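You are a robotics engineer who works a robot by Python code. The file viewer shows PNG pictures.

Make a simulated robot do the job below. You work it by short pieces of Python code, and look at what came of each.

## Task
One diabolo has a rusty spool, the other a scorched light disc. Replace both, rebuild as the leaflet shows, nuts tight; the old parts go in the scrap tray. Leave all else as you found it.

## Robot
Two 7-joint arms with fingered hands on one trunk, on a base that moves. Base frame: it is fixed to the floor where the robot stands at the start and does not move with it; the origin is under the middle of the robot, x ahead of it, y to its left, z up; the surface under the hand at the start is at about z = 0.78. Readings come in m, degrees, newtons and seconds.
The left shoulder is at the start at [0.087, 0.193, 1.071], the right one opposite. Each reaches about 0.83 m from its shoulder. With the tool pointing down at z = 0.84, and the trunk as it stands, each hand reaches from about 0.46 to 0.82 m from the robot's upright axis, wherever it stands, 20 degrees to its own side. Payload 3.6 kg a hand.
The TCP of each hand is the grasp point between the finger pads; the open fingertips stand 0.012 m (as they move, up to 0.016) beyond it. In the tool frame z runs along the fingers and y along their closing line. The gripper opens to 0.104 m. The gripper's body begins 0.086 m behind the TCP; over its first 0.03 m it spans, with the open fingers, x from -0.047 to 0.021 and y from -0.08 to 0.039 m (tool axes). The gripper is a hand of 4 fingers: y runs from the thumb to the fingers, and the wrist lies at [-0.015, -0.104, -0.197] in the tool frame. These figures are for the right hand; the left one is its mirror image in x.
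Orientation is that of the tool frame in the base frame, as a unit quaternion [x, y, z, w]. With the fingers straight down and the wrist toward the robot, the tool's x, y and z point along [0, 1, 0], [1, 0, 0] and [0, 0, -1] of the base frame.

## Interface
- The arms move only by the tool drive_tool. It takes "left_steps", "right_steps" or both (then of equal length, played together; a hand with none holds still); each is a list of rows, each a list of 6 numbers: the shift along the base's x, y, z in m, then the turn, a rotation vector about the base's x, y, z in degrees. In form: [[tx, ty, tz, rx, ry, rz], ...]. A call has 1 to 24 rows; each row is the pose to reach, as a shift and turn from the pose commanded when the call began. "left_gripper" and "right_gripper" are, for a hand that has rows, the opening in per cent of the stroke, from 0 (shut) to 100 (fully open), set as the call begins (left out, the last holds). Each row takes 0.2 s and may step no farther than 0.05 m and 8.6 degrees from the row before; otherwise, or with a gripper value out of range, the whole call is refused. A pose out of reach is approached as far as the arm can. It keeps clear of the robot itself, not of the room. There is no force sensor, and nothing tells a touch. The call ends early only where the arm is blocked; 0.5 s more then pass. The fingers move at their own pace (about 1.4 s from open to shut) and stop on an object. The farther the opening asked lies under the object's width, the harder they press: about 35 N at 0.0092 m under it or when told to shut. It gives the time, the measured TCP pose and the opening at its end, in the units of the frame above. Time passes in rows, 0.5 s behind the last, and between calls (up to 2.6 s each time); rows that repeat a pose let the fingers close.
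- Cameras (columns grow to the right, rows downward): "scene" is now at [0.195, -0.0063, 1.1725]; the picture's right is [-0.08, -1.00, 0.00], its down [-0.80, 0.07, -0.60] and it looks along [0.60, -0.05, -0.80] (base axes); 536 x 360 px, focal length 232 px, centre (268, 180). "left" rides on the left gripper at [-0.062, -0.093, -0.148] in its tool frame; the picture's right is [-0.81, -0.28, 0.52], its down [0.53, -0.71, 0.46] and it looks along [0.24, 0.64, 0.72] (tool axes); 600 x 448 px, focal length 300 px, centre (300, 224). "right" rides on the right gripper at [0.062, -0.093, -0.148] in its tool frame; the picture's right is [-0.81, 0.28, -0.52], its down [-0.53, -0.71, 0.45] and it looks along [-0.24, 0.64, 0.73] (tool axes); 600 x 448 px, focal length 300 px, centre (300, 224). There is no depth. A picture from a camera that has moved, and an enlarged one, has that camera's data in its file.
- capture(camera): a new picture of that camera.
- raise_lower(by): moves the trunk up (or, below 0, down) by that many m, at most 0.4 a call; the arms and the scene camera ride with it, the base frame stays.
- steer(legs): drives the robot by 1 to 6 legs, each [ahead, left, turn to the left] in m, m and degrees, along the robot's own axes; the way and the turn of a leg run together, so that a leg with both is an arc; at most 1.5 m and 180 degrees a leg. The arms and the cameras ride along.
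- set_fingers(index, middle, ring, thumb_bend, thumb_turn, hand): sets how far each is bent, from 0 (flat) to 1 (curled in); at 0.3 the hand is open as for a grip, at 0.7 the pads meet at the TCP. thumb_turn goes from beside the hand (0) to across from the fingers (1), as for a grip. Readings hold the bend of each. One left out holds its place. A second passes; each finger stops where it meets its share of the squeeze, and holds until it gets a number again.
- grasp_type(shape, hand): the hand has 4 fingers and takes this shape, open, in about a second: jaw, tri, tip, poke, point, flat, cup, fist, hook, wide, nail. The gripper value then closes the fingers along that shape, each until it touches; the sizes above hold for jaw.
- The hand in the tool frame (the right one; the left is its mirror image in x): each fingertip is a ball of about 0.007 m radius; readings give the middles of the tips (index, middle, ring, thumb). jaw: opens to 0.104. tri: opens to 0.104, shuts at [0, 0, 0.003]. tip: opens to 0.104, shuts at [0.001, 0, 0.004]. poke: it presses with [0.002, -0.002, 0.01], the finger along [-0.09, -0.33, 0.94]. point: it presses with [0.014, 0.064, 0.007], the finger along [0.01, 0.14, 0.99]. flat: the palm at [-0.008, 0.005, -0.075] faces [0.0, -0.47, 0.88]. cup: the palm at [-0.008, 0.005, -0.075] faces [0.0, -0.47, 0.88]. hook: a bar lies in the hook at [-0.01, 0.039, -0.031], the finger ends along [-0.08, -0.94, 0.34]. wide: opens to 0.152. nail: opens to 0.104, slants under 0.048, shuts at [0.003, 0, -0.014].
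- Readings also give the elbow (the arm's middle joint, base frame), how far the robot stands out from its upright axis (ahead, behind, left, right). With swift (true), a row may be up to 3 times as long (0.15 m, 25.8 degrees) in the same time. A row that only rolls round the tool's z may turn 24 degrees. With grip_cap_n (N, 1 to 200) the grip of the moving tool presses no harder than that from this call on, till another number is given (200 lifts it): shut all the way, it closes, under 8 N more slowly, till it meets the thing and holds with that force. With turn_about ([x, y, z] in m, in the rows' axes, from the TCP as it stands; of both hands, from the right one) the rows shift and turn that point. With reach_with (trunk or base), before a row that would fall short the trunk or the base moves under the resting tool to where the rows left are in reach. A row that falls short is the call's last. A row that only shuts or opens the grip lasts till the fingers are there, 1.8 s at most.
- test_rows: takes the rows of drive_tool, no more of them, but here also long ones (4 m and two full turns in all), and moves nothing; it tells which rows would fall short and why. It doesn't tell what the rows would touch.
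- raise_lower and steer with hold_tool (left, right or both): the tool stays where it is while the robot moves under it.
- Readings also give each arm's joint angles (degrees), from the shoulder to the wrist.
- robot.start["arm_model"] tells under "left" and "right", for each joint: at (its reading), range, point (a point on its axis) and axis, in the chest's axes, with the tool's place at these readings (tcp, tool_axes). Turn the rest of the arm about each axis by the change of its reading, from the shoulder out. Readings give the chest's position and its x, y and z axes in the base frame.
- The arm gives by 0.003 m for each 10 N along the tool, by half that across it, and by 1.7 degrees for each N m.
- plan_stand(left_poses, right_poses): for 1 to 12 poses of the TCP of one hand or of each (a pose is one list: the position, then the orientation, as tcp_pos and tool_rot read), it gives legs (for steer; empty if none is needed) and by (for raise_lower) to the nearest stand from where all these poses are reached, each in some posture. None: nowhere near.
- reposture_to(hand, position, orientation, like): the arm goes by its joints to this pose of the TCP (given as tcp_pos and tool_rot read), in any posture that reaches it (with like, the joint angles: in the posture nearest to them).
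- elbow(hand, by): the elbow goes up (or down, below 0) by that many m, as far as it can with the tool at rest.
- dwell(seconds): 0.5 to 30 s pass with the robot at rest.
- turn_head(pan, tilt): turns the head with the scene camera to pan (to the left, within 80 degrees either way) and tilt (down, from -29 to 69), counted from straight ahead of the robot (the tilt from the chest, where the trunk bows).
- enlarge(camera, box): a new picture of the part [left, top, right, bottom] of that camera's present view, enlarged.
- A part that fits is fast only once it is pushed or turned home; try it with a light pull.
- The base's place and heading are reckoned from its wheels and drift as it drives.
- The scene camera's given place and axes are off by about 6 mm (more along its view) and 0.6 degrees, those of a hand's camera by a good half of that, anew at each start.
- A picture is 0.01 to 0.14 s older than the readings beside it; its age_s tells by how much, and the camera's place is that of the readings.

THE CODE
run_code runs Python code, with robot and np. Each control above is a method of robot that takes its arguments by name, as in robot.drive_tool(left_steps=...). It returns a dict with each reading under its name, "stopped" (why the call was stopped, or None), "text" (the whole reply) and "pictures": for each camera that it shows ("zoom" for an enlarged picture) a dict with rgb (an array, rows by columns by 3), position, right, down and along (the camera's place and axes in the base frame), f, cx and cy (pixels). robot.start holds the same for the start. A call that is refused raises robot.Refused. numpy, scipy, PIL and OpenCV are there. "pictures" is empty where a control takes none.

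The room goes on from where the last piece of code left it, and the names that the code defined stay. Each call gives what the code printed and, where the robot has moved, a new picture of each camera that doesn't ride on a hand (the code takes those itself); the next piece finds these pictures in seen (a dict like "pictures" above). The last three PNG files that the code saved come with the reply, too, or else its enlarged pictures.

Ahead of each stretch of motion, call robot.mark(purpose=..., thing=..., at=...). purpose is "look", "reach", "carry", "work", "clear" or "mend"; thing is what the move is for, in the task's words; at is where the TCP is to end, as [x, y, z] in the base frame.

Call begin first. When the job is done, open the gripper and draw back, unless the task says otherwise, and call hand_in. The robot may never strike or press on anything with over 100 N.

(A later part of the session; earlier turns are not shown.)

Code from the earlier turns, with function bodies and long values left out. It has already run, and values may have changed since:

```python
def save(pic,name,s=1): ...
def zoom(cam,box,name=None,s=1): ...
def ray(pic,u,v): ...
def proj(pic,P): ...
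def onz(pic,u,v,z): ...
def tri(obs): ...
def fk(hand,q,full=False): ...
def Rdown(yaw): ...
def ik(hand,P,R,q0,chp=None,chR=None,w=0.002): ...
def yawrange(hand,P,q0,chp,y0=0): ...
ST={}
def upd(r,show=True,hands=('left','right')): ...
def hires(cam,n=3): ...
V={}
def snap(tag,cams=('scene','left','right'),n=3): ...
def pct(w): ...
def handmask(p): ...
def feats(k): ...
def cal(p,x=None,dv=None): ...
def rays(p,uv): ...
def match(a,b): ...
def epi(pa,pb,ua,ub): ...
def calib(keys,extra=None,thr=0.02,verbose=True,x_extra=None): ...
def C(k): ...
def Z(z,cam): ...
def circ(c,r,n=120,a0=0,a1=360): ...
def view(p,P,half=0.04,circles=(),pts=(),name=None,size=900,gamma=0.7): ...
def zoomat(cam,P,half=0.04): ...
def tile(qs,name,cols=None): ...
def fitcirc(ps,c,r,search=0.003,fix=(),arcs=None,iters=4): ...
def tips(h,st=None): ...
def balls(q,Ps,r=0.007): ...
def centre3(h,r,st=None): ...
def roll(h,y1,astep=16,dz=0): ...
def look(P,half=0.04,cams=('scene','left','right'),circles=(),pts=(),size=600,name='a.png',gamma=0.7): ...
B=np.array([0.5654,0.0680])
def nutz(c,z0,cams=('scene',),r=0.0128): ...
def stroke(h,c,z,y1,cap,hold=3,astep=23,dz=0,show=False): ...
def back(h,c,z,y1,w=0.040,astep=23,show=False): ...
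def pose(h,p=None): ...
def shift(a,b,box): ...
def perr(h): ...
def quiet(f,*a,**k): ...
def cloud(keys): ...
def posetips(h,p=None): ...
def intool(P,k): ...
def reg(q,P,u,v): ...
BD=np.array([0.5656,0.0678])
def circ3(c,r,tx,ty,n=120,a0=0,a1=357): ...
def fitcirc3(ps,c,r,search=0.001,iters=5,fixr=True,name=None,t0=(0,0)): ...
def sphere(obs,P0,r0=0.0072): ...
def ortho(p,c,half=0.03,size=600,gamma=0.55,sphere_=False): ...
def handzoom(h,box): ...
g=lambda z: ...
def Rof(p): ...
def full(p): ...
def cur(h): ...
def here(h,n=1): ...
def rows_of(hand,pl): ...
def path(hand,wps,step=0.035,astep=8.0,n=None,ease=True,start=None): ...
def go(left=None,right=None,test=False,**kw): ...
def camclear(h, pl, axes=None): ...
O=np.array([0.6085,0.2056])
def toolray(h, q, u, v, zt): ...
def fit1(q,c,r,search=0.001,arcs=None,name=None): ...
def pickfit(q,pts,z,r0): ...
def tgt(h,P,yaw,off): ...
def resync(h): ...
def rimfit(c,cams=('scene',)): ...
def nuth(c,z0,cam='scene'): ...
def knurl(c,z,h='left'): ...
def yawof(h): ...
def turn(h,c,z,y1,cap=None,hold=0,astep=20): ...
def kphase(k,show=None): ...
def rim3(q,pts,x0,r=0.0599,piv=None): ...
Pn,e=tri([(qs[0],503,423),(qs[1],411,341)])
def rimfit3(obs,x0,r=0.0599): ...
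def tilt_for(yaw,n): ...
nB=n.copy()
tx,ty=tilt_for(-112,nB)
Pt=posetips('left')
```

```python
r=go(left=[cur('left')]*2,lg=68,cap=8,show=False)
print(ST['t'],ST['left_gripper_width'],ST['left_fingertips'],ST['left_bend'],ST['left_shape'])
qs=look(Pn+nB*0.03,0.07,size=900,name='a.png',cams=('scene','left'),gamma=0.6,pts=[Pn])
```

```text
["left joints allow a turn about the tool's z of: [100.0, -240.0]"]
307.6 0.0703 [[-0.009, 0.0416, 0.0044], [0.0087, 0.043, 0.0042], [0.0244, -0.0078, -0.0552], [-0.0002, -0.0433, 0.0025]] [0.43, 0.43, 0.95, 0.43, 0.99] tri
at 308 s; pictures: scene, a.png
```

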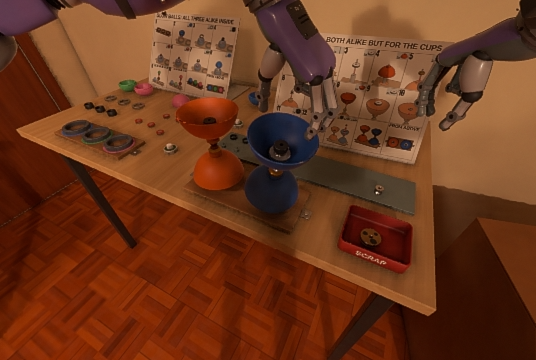

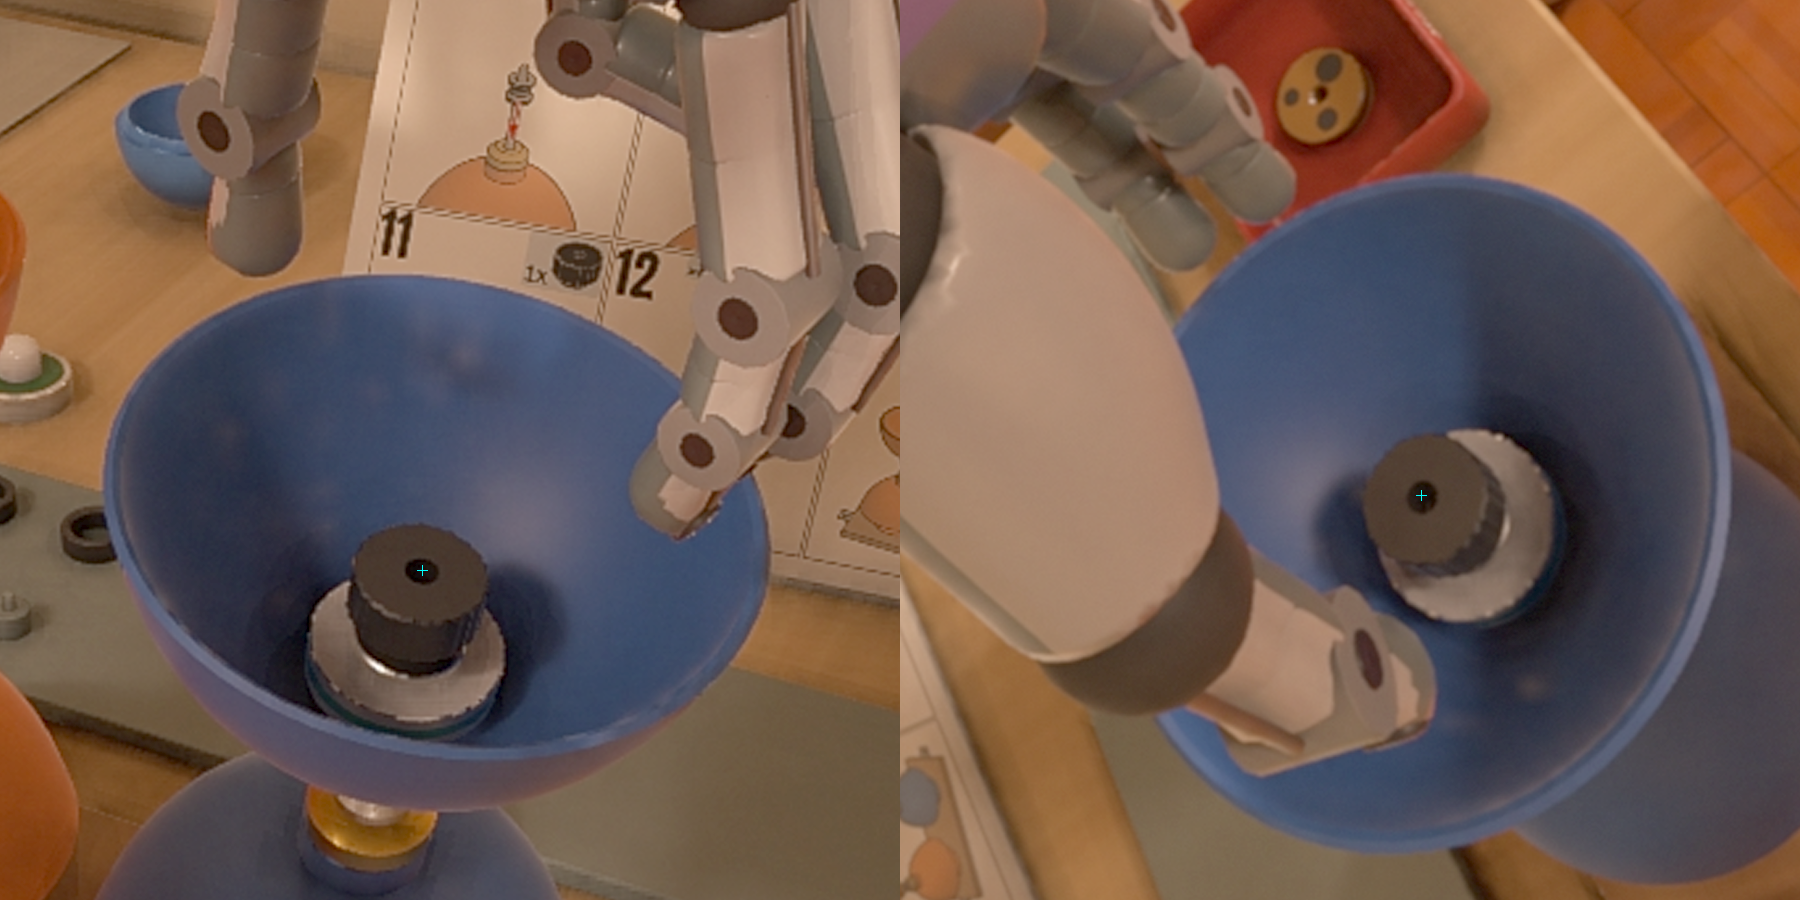

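```python
off=np.array([0,0.0008,0])
Pg=Pn-nB*0.002+off
robot.mark(purpose='mend',thing='blue diabolo',at=[float(v) for v in Pg])
pl=[np.r_[Pn+nB*d+off,-112,tx,ty] for d in (0.054,0.042,0.027,0.013,0.003,-0.002)]
r=go(left=pl,lg=pct(0.039),show=False)
print(ST['t'],ST['left_tcp_pos'],Pg,ST['left_gripper_width'],ST['left_fingertips'])
qs=look(Pn,0.05,size=900,name='a.png',cams=('scene','left'),gamma=0.6,pts=[Pn])
```

```text
left err mm [ 0.5 -2.9  1. ]
["left joints allow a turn about the tool's z of: [110.0, -220.0]"]
309.3 [0.5456, 0.0514, 0.9492] [0.5451 0.0543 0.9482] 0.0384 [[-0.0086, 0.026, 0.0038], [0.0093, 0.0258, 0.004], [0.0244, -0.0078, -0.0552], [-0.0001, -0.0274, 0.0024]]
at 309 s; pictures: scene, a.png
```

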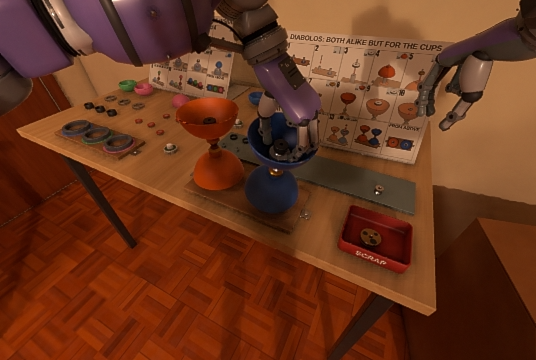

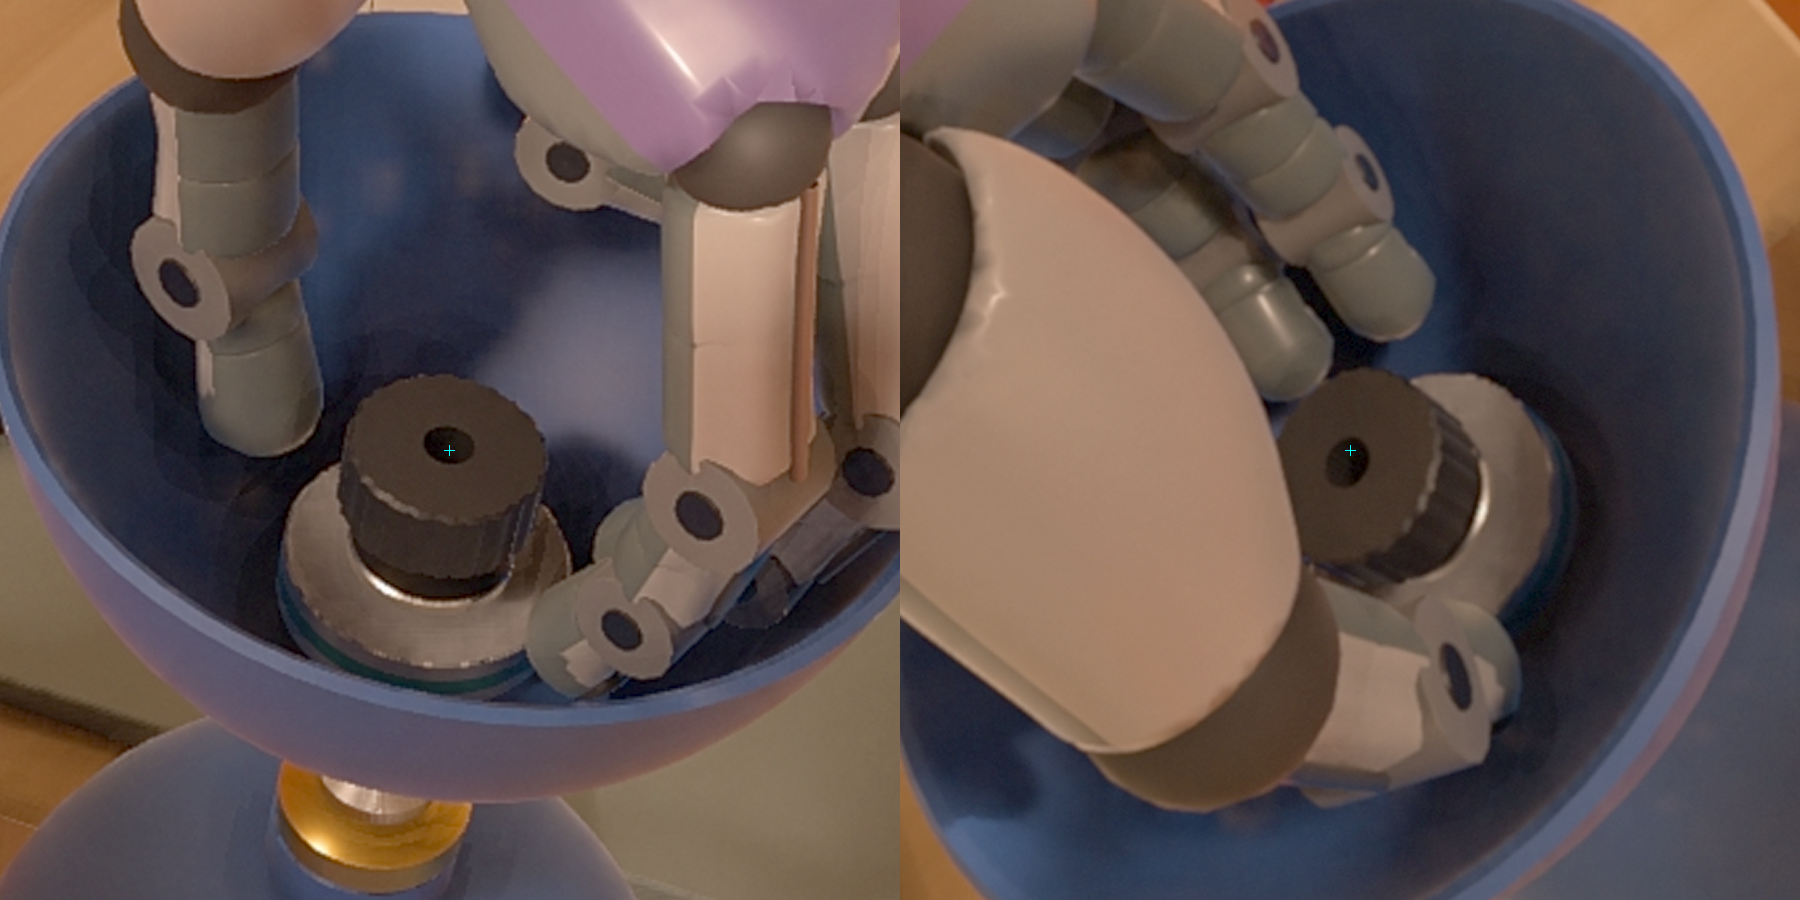

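```python
r=go(left=[cur('left')]*2,lg=0,cap=9,show=False)
print(ST['t'],ST['left_gripper_width'],ST['left_fingertips'])
Pe=np.r_[BD[0],BD[1]+0.0008,0.9475]
robot.mark(purpose='mend',thing='blue diabolo',at=[float(v) for v in Pe])
pl=[np.r_[Pg+(Pe-Pg)*s+[0,0,0.0008*np.sin(np.pi*s)],-112,tx*(1-s),ty*(1-s)] for s in (0.08,0.25,0.42,0.58,0.75,0.9,1.0)]
r=go(left=pl,show=False)
print(ST['t'],ST['left_tcp_pos'],ST['left_gripper_width'],ST['left_fingertips'])
qs=look([*B,0.90],0.10,size=900,name='a.png',cams=('scene','left'),circles=[([*B,0.9706],0.0599)],pts=[[*B,0.9495]],gamma=0.6)
```

```text
left err mm [ 0.5 -2.8  0.8]
["left joints allow a turn about the tool's z of: [110.0, -220.0]"]
311.4 0.0198 [[-0.0083, 0.0142, 0.0044], [0.0084, 0.0165, 0.0032], [0.0255, -0.0063, -0.0621], [-0.0011, -0.0186, 0.0028]]
   left err mm [-1.7 -1.7  3.1]
["left joints allow a turn about the tool's z of: [40.0, -240.0]"]
313.4 [0.5639, 0.0669, 0.9506] 0.0192 [[-0.0082, 0.0131, 0.0038], [0.0084, 0.0165, 0.0032], [0.0241, -0.004, -0.0656], [-0.0011, -0.0186, 0.0028]]
at 313 s; pictures: scene, a.png
```

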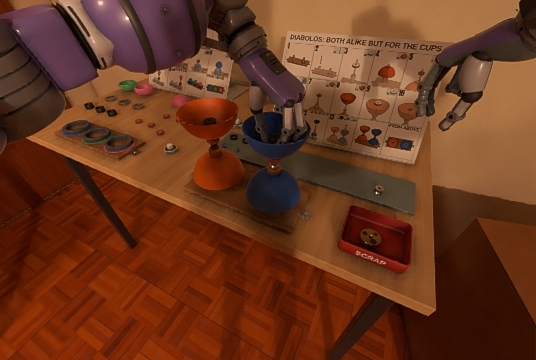

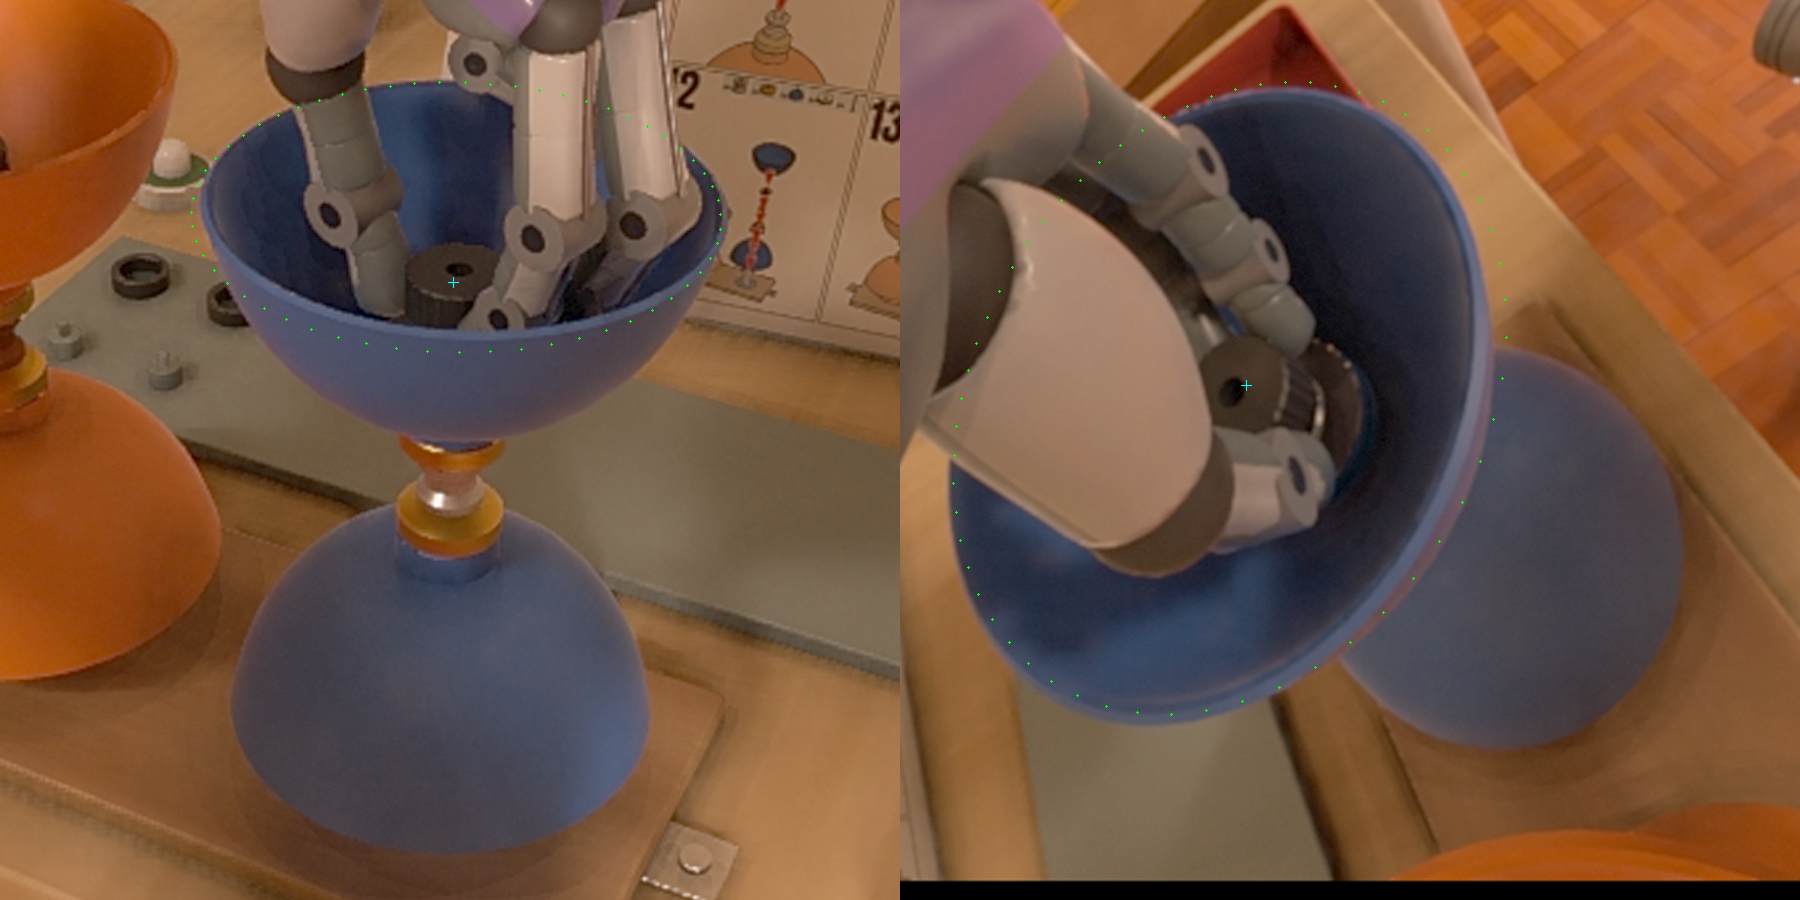

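```python
Pn2,e=tri([(qs[0],459,269),(qs[1],1232-900,391)]);print(Pn2,e)
o0=[(201,205),(212,155),(255,120),(400,82),(705,175),(725,220),(705,268),(650,305),(560,332),(470,339),(380,331),(290,303),(225,260)]
o1=[(u-900,v) for u,v in [(1180,118),(1230,97),(1290,87),(1360,103),(1430,160),(1475,250),(1488,350),(1465,470),(1400,590),(1300,680),(1170,722),(1060,700),(985,620),(952,520)]]
x,e=rimfit3([(qs[0],o0),(qs[1],o1)],np.r_[B,0.971,0,0]);print(x,e,np.degrees(np.arctan(np.hypot(x[3],x[4]))))
q2=look([*B,0.885],0.035,size=800,name='a.png',cams=('scene',),gamma=0.6,pts=[[*B,0.88]])
q3=view(C('S0'),[*B,0.885],0.035,size=800,gamma=0.6,pts=[[*B,0.88]]) if 'S0' in V else None
print(V.keys())
if q3: tile(q2+[q3],'a.png')
```

```text
[0.5681 0.0674 0.9514] [0.0002, 0.0002]
[ 0.5682  0.0677  0.9708  0.0248 -0.0266] 1.2312903814195724 2.0810346631628414
dict_keys(['Sa', 'La', 'Ra', 'Sb', 'Lb', 'Rb', 'Lc', 'Sc', 'Rc', 'Ld', 'Sd', 'Rd', 'Se', 'Le', 'Re', 'Sf', 'Rg', 'Sg', 'Lg', 'Sh', 'Lh', 'Rh', 'Si', 'Li', 'Ri', 'Rj', 'Lj', 'Sk', 'Rk', 'Lk'])
at 313 s; pictures: a.png
```

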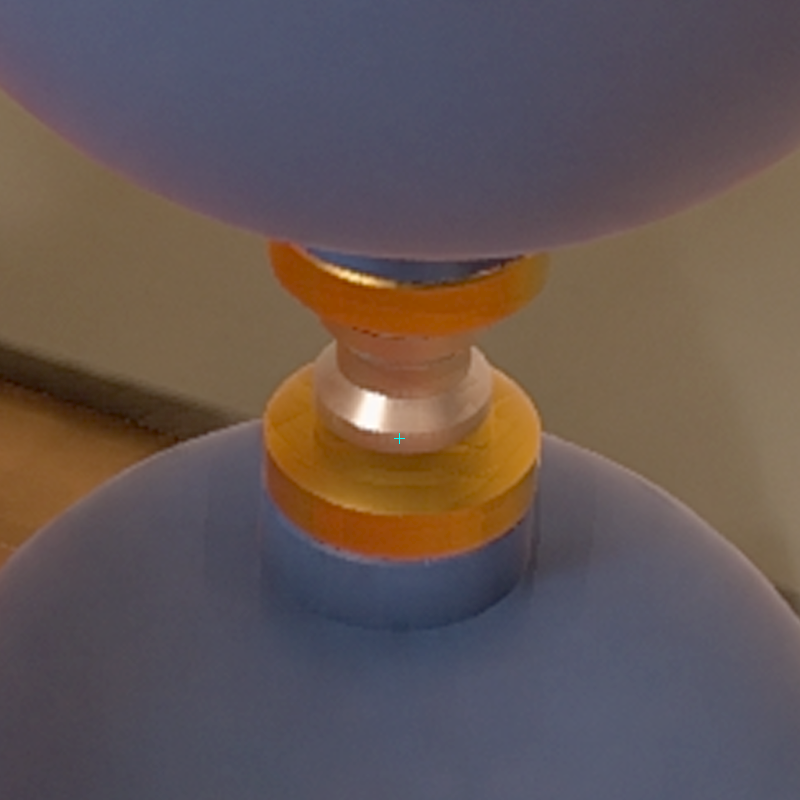

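```python
c=cur('left')
robot.mark(purpose='clear',thing='nut of the blue diabolo',at=[*map(float,BD),0.975])
c2=c[:2]+[-0.001,0]
pl=[np.r_[c2,0.9485,-112]]*2+[np.r_[c2,z,-112] for z in(0.955,0.966,0.975)]
r=go(left=pl,lg=pct(0.038),show=False)
print(ST['t'],ST['left_tcp_pos'],ST['left_gripper_width'])
qs=look([*B,0.90],0.10,size=900,name='a.png',cams=('scene','left'),circles=[([*B,0.9706],0.0599)],pts=[[*B,0.9495]],gamma=0.6)
print(rimfit(B),rimfit(B,('scene','left')));print(nuth(B,0.95));print(nuth(O,0.95))
```

```text
["left joints allow a turn about the tool's z of: [40.0, -240.0]"]
314.8 [0.5653, 0.0669, 0.9756] 0.0372
(array([0.5654, 0.0682]), np.float64(0.15)) (array([0.5656, 0.0682]), np.float64(0.26))
('rim', array([0.5655, 0.0682]), 'nut', array([0.5654, 0.0686, 0.9515]), 2191)
('rim', array([0.6075, 0.2064]), 'nut', array([0.6076, 0.2064, 0.95  ]), 2108)
at 315 s; pictures: scene, a.png
```

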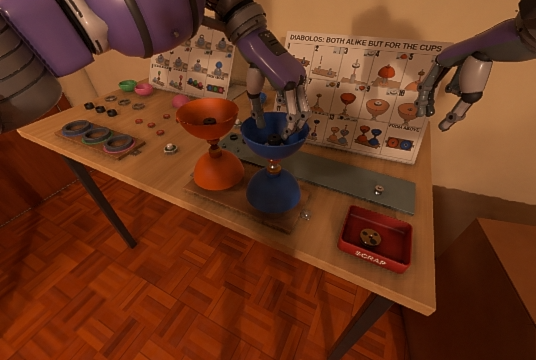

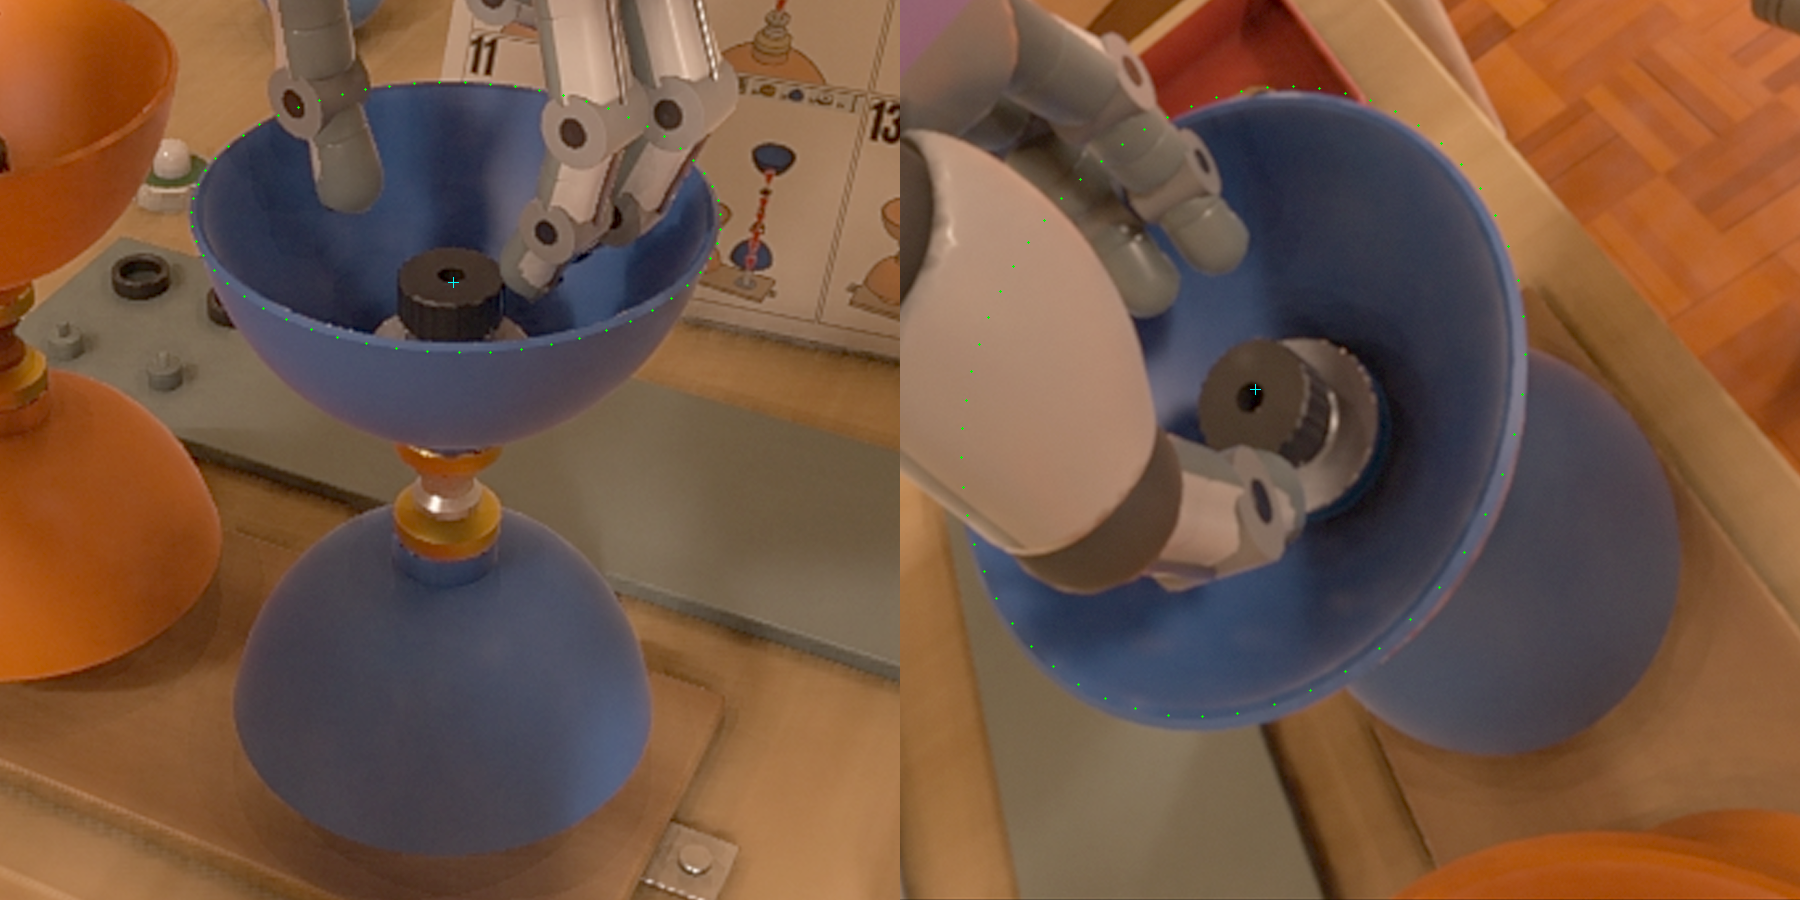

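```python
qs=look([*B,0.94],0.025,size=900,name='a.png',cams=('scene','left'),circles=[([*B,0.9305],0.019),([*B,0.9495],0.0128)],gamma=0.55)
ql=qs[1]
print(fitcirc([ql],[*B,0.9305],0.019,search=0.0015,fix=(2,3),arcs=[(100,250)]))
print(fitcirc(qs,[*B,0.951],0.0128,search=0.0015,fix=(3,)))
```

```text
(array([0.5664, 0.069 , 0.9305, 0.019 ]), np.float64(0.08213571601590944))
(array([0.5671, 0.0689, 0.9498, 0.0128]), np.float64(0.144100214191062))
at 315 s; pictures: a.png
```

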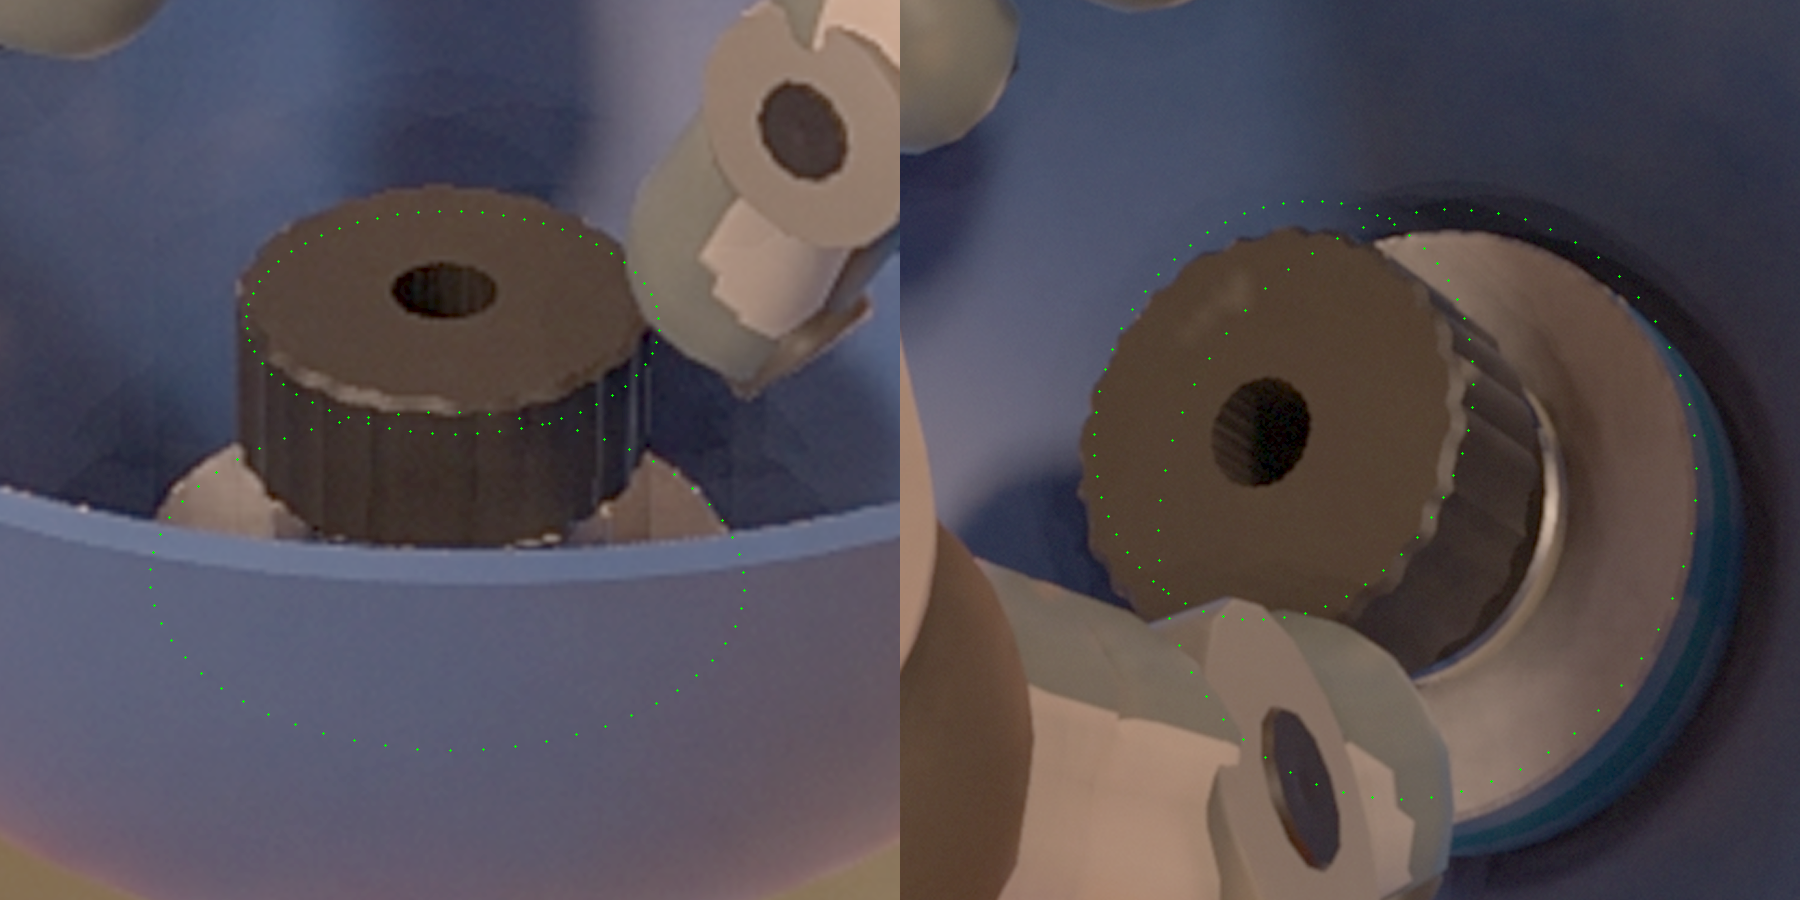

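```python
robot.mark(purpose='mend',thing='nut of the blue diabolo',at=[*map(float,BD),0.9485])
n=11;w=np.ones(n);w[0]=w[-1]=.5;t=np.cumsum(w)/w.sum()
pl=[np.r_[BD,0.975+(0.9488-0.975)*min(1,s*1.1),-112+212*s] for s in t]
# rows that also shift may turn only 8.6 deg, so test first
try:
    tt=go(left=pl,test=True)
except Exception as e: print('refused',e)
```

```text
every row is in reach
left fingertips at the last pose, as now bent (base frame): [[0.57, 0.093, 0.945], [0.552, 0.09, 0.945], [0.542, 0.056, 1.006], [0.57, 0.04, 0.946]]
at 315 s; pictures: scene
```

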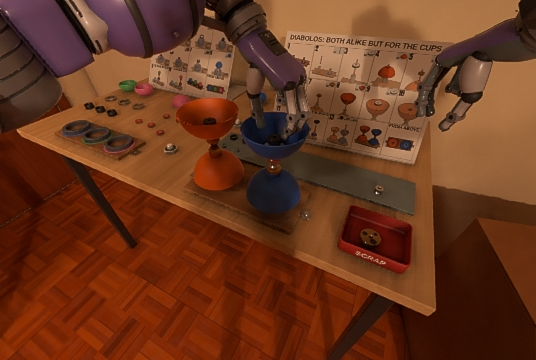

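```python
try:
    quiet(go,left=pl,lg=pct(0.040),show=False)
except robot.Refused as e:
    print('refused',e)
    pl=[np.r_[BD,0.975,-112+196*s] for s in t]+[np.r_[BD,0.963,92],np.r_[BD,0.953,98],np.r_[BD,0.9488,100]]
    quiet(go,left=pl,lg=pct(0.040),show=False)
print(nuth(B,0.951))
K=[]
turn('left',BD,0.9485,92.5,cap=12,hold=3);K.append(knurl(B,0.9513))
turn('left',BD,0.9485,40);K.append(knurl(B,0.9513))
tile([kphase(k) for k in K],'a.png',1);tile(K,'b.png');print(rimfit(B))
```

```text
refused row 2 steps farther than a row can; nothing moved
('rim', array([0.5656, 0.0689]), 'nut', array([0.5655, 0.069 , 0.9515]), 2134)
319.9 yaw 92.5 92.4 [0.5669, 0.0654, 0.9489] 0.019 [-0.0106, 0.016, 0.0043] [0.0094, 0.0157, 0.0032] [-0.0002, -0.0169, 0.0034]
321.0 yaw 40 39.9 [0.5668, 0.0659, 0.9484] 0.019 [-0.0085, 0.0167, 0.0034] [0.0094, 0.0157, 0.0032] [-0.0009, -0.0169, 0.0031]
(array([0.5668, 0.067 ]), np.float64(0.31))
at 321 s; pictures: scene, a.png, b.png
```

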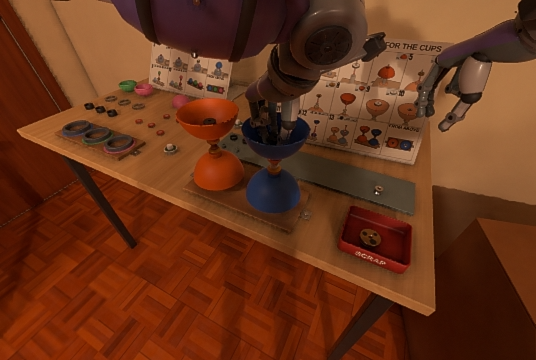

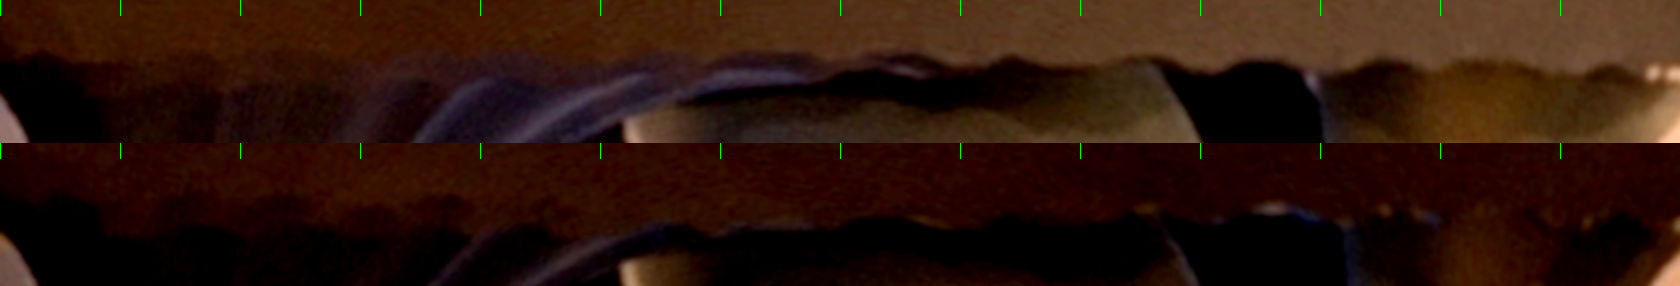

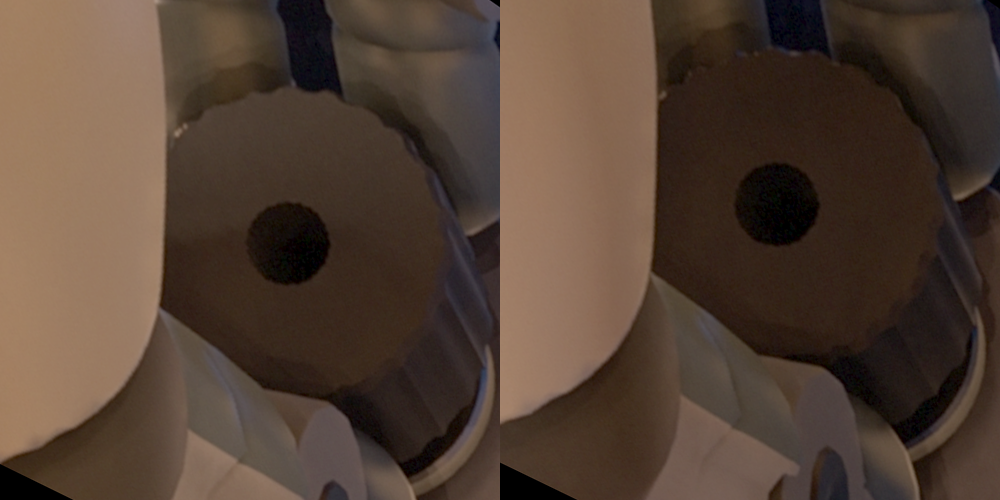

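```python
turn('left',BD,0.9483,-130,astep=22)
quiet(back,'left',BD,0.948,100)
print(nuth(B,0.951))
qb=look([*B,0.948],0.025,size=600,name='b.png',cams=('scene','left'),pts=[[*B,0.9495]])
```

```text
323.1 yaw -130 -130.1 [0.5665, 0.0663, 0.9469] 0.0189 [-0.0085, 0.0167, 0.0034] [0.009, 0.0143, 0.0039] [-0.0004, -0.0163, 0.0026]
('rim', array([0.5657, 0.0694]), 'nut', array([0.5657, 0.069 , 0.9506]), 2273)
at 327 s; pictures: scene, b.png
```

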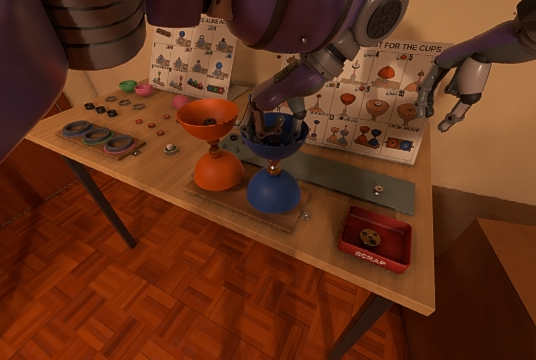

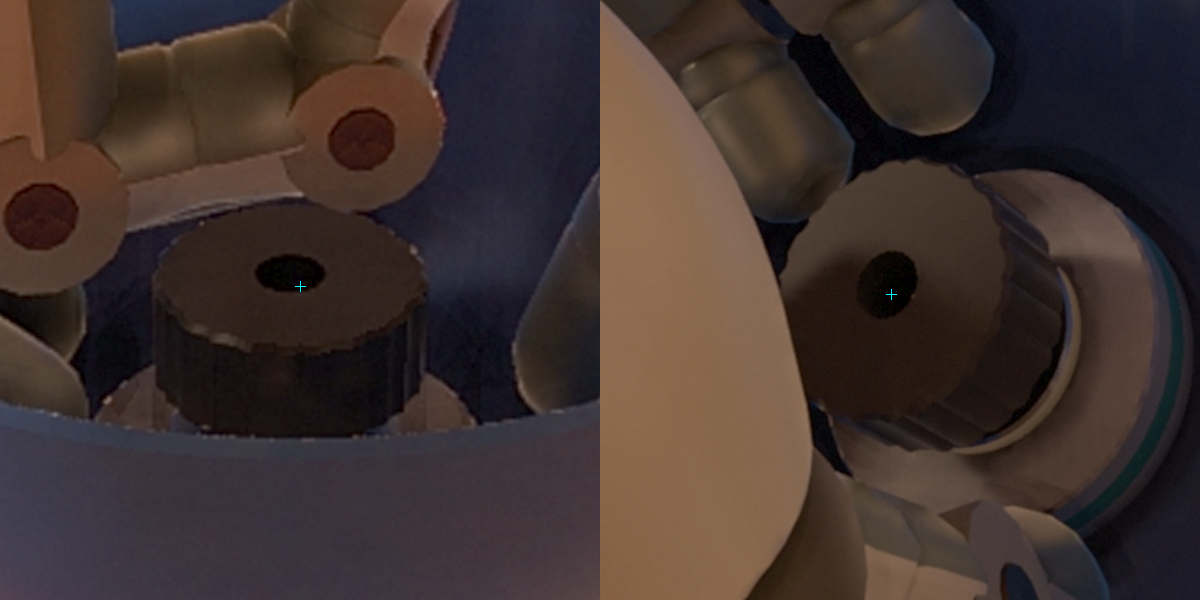

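```python
robot.mark(purpose='work',thing='nut of the blue diabolo',at=[*map(float,BD),0.9475])
K=[]
turn('left',BD,0.9478,92.5,cap=12,hold=3);K.append(knurl(B,0.9505))
turn('left',BD,0.9475,-80,astep=22);K.append(knurl(B,0.950))
tile([kphase(k) for k in K],'a.png',1);tile(K,'b.png');print(rimfit(B))
```

```text
329.9 yaw 92.5 92.4 [0.5652, 0.0664, 0.9465] 0.0197 [-0.009, 0.0163, 0.0049] [0.009, 0.0162, 0.0025] [0.0011, -0.0174, 0.0031]
332.0 yaw -80 -80.0 [0.5664, 0.0667, 0.9485] 0.0197 [-0.009, 0.0163, 0.0049] [0.009, 0.0162, 0.0025] [0.0011, -0.0174, 0.0031]
(array([0.5665, 0.0675]), np.float64(0.41))
at 332 s; pictures: scene, a.png, b.png
```

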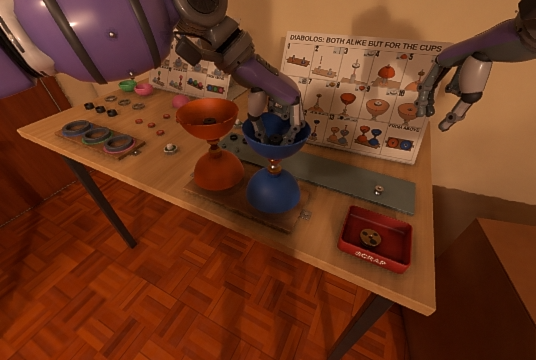

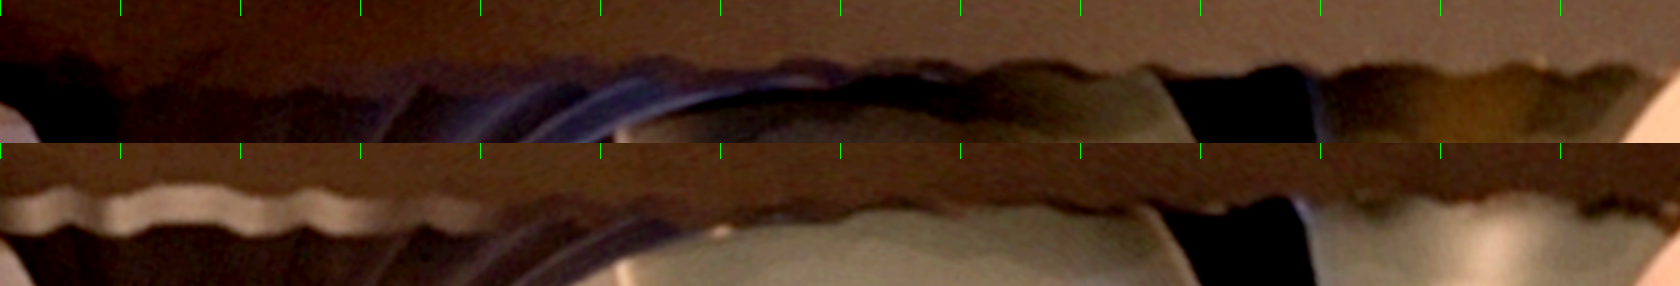

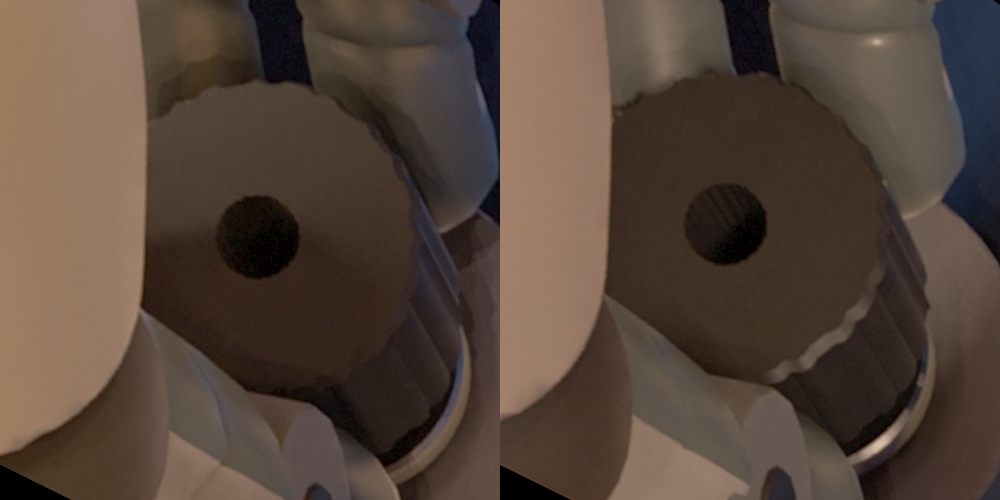

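```python
turn('left',BD,0.9474,-130,astep=22)
quiet(back,'left',BD,0.9474,100)
print(nuth(B,0.950))
qb=look([*B,0.948],0.025,size=600,name='c.png',cams=('scene','left'),pts=[[*B,0.9495]])
K=[]
turn('left',BD,0.9474,92.5,cap=16,hold=3);K.append(knurl(B,0.950))
turn('left',BD,0.9474,55);K.append(knurl(B,0.950))
tile([kphase(k) for k in K],'a.png',1);tile(K,'b.png');print(rimfit(B))
```

```text
333.3 yaw -130 -130.0 [0.566, 0.0653, 0.948] 0.0198 [-0.0087, 0.0166, 0.003] [0.009, 0.0162, 0.0025] [0.0005, -0.0172, 0.0021]
('rim', array([0.5658, 0.0687]), 'nut', array([0.5657, 0.0686, 0.95  ]), 2294)
340.1 yaw 92.5 92.4 [0.5666, 0.0674, 0.9481] 0.0137 [-0.0079, 0.0128, 0.0027] [0.0089, 0.011, 0.0033] [-0.002, -0.0132, 0.0019]
341.5 yaw 55 55.0 [0.5657, 0.0666, 0.9485] 0.0117 [-0.0089, 0.0107, 0.0029] [0.0086, 0.0115, 0.004] [-0.004, -0.012, 0.0016]
(array([0.5657, 0.07  ]), np.float64(0.25))
at 342 s; pictures: scene, c.png, a.png, b.png
```

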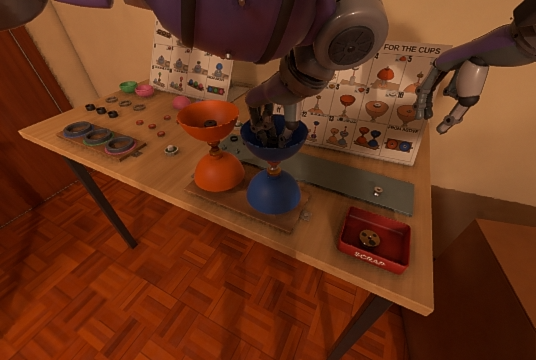

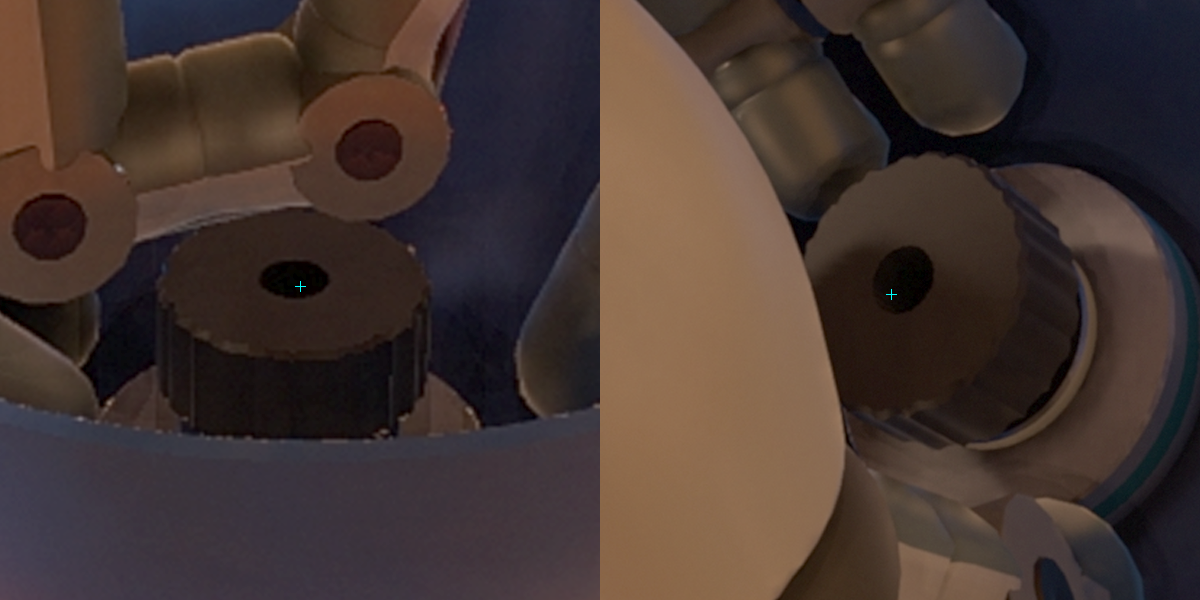

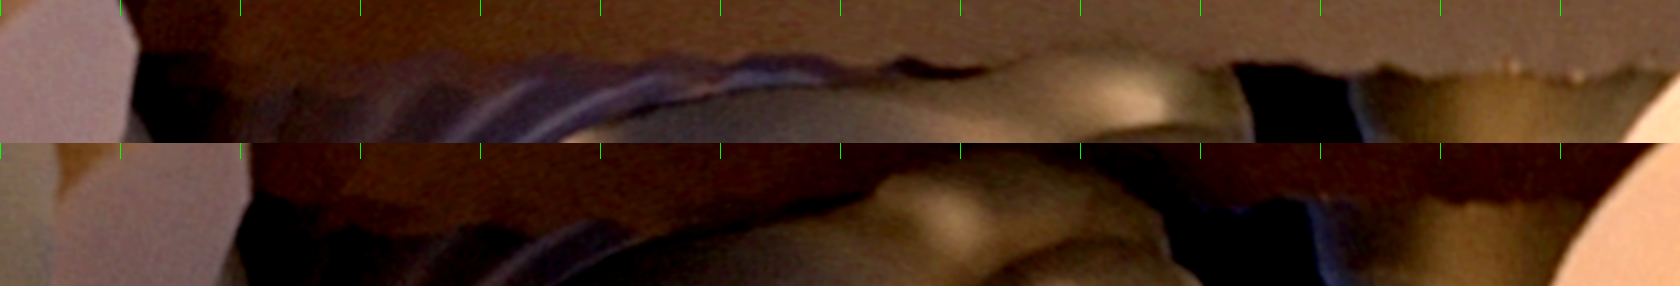

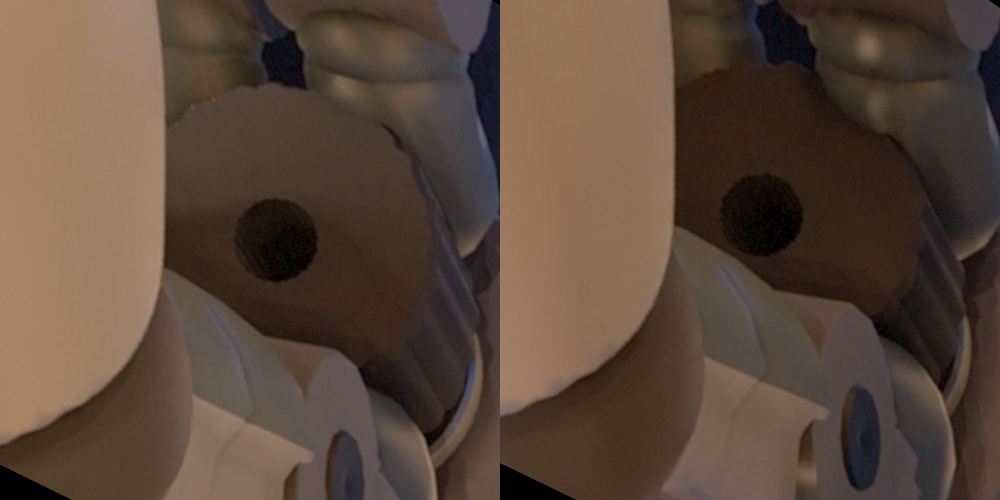

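```python
quiet(go,left=[cur('left')]*2,lg=pct(0.040),show=False)
print(ST['t'],ST['left_gripper_width'],ST['left_fingertips'])
print(nuth(B,0.950))
qb=look([*B,0.948],0.025,size=800,name='c.png',cams=('scene','left'),pts=[[*B,0.9495]],gamma=0.55)
K0=knurl(B,0.950);tile([kphase(k) for k in K+[K0]],'a.png',1)
```

```text
343.6 0.0407 [[-0.009, 0.0275, 0.0037], [0.0086, 0.0268, 0.0033], [0.0251, -0.007, -0.0557], [0.0006, -0.0276, 0.0025]]
('rim', array([0.5663, 0.0693]), 'nut', array([0.5661, 0.0692, 0.9499]), 2209)
at 344 s; pictures: scene, c.png, a.png
```

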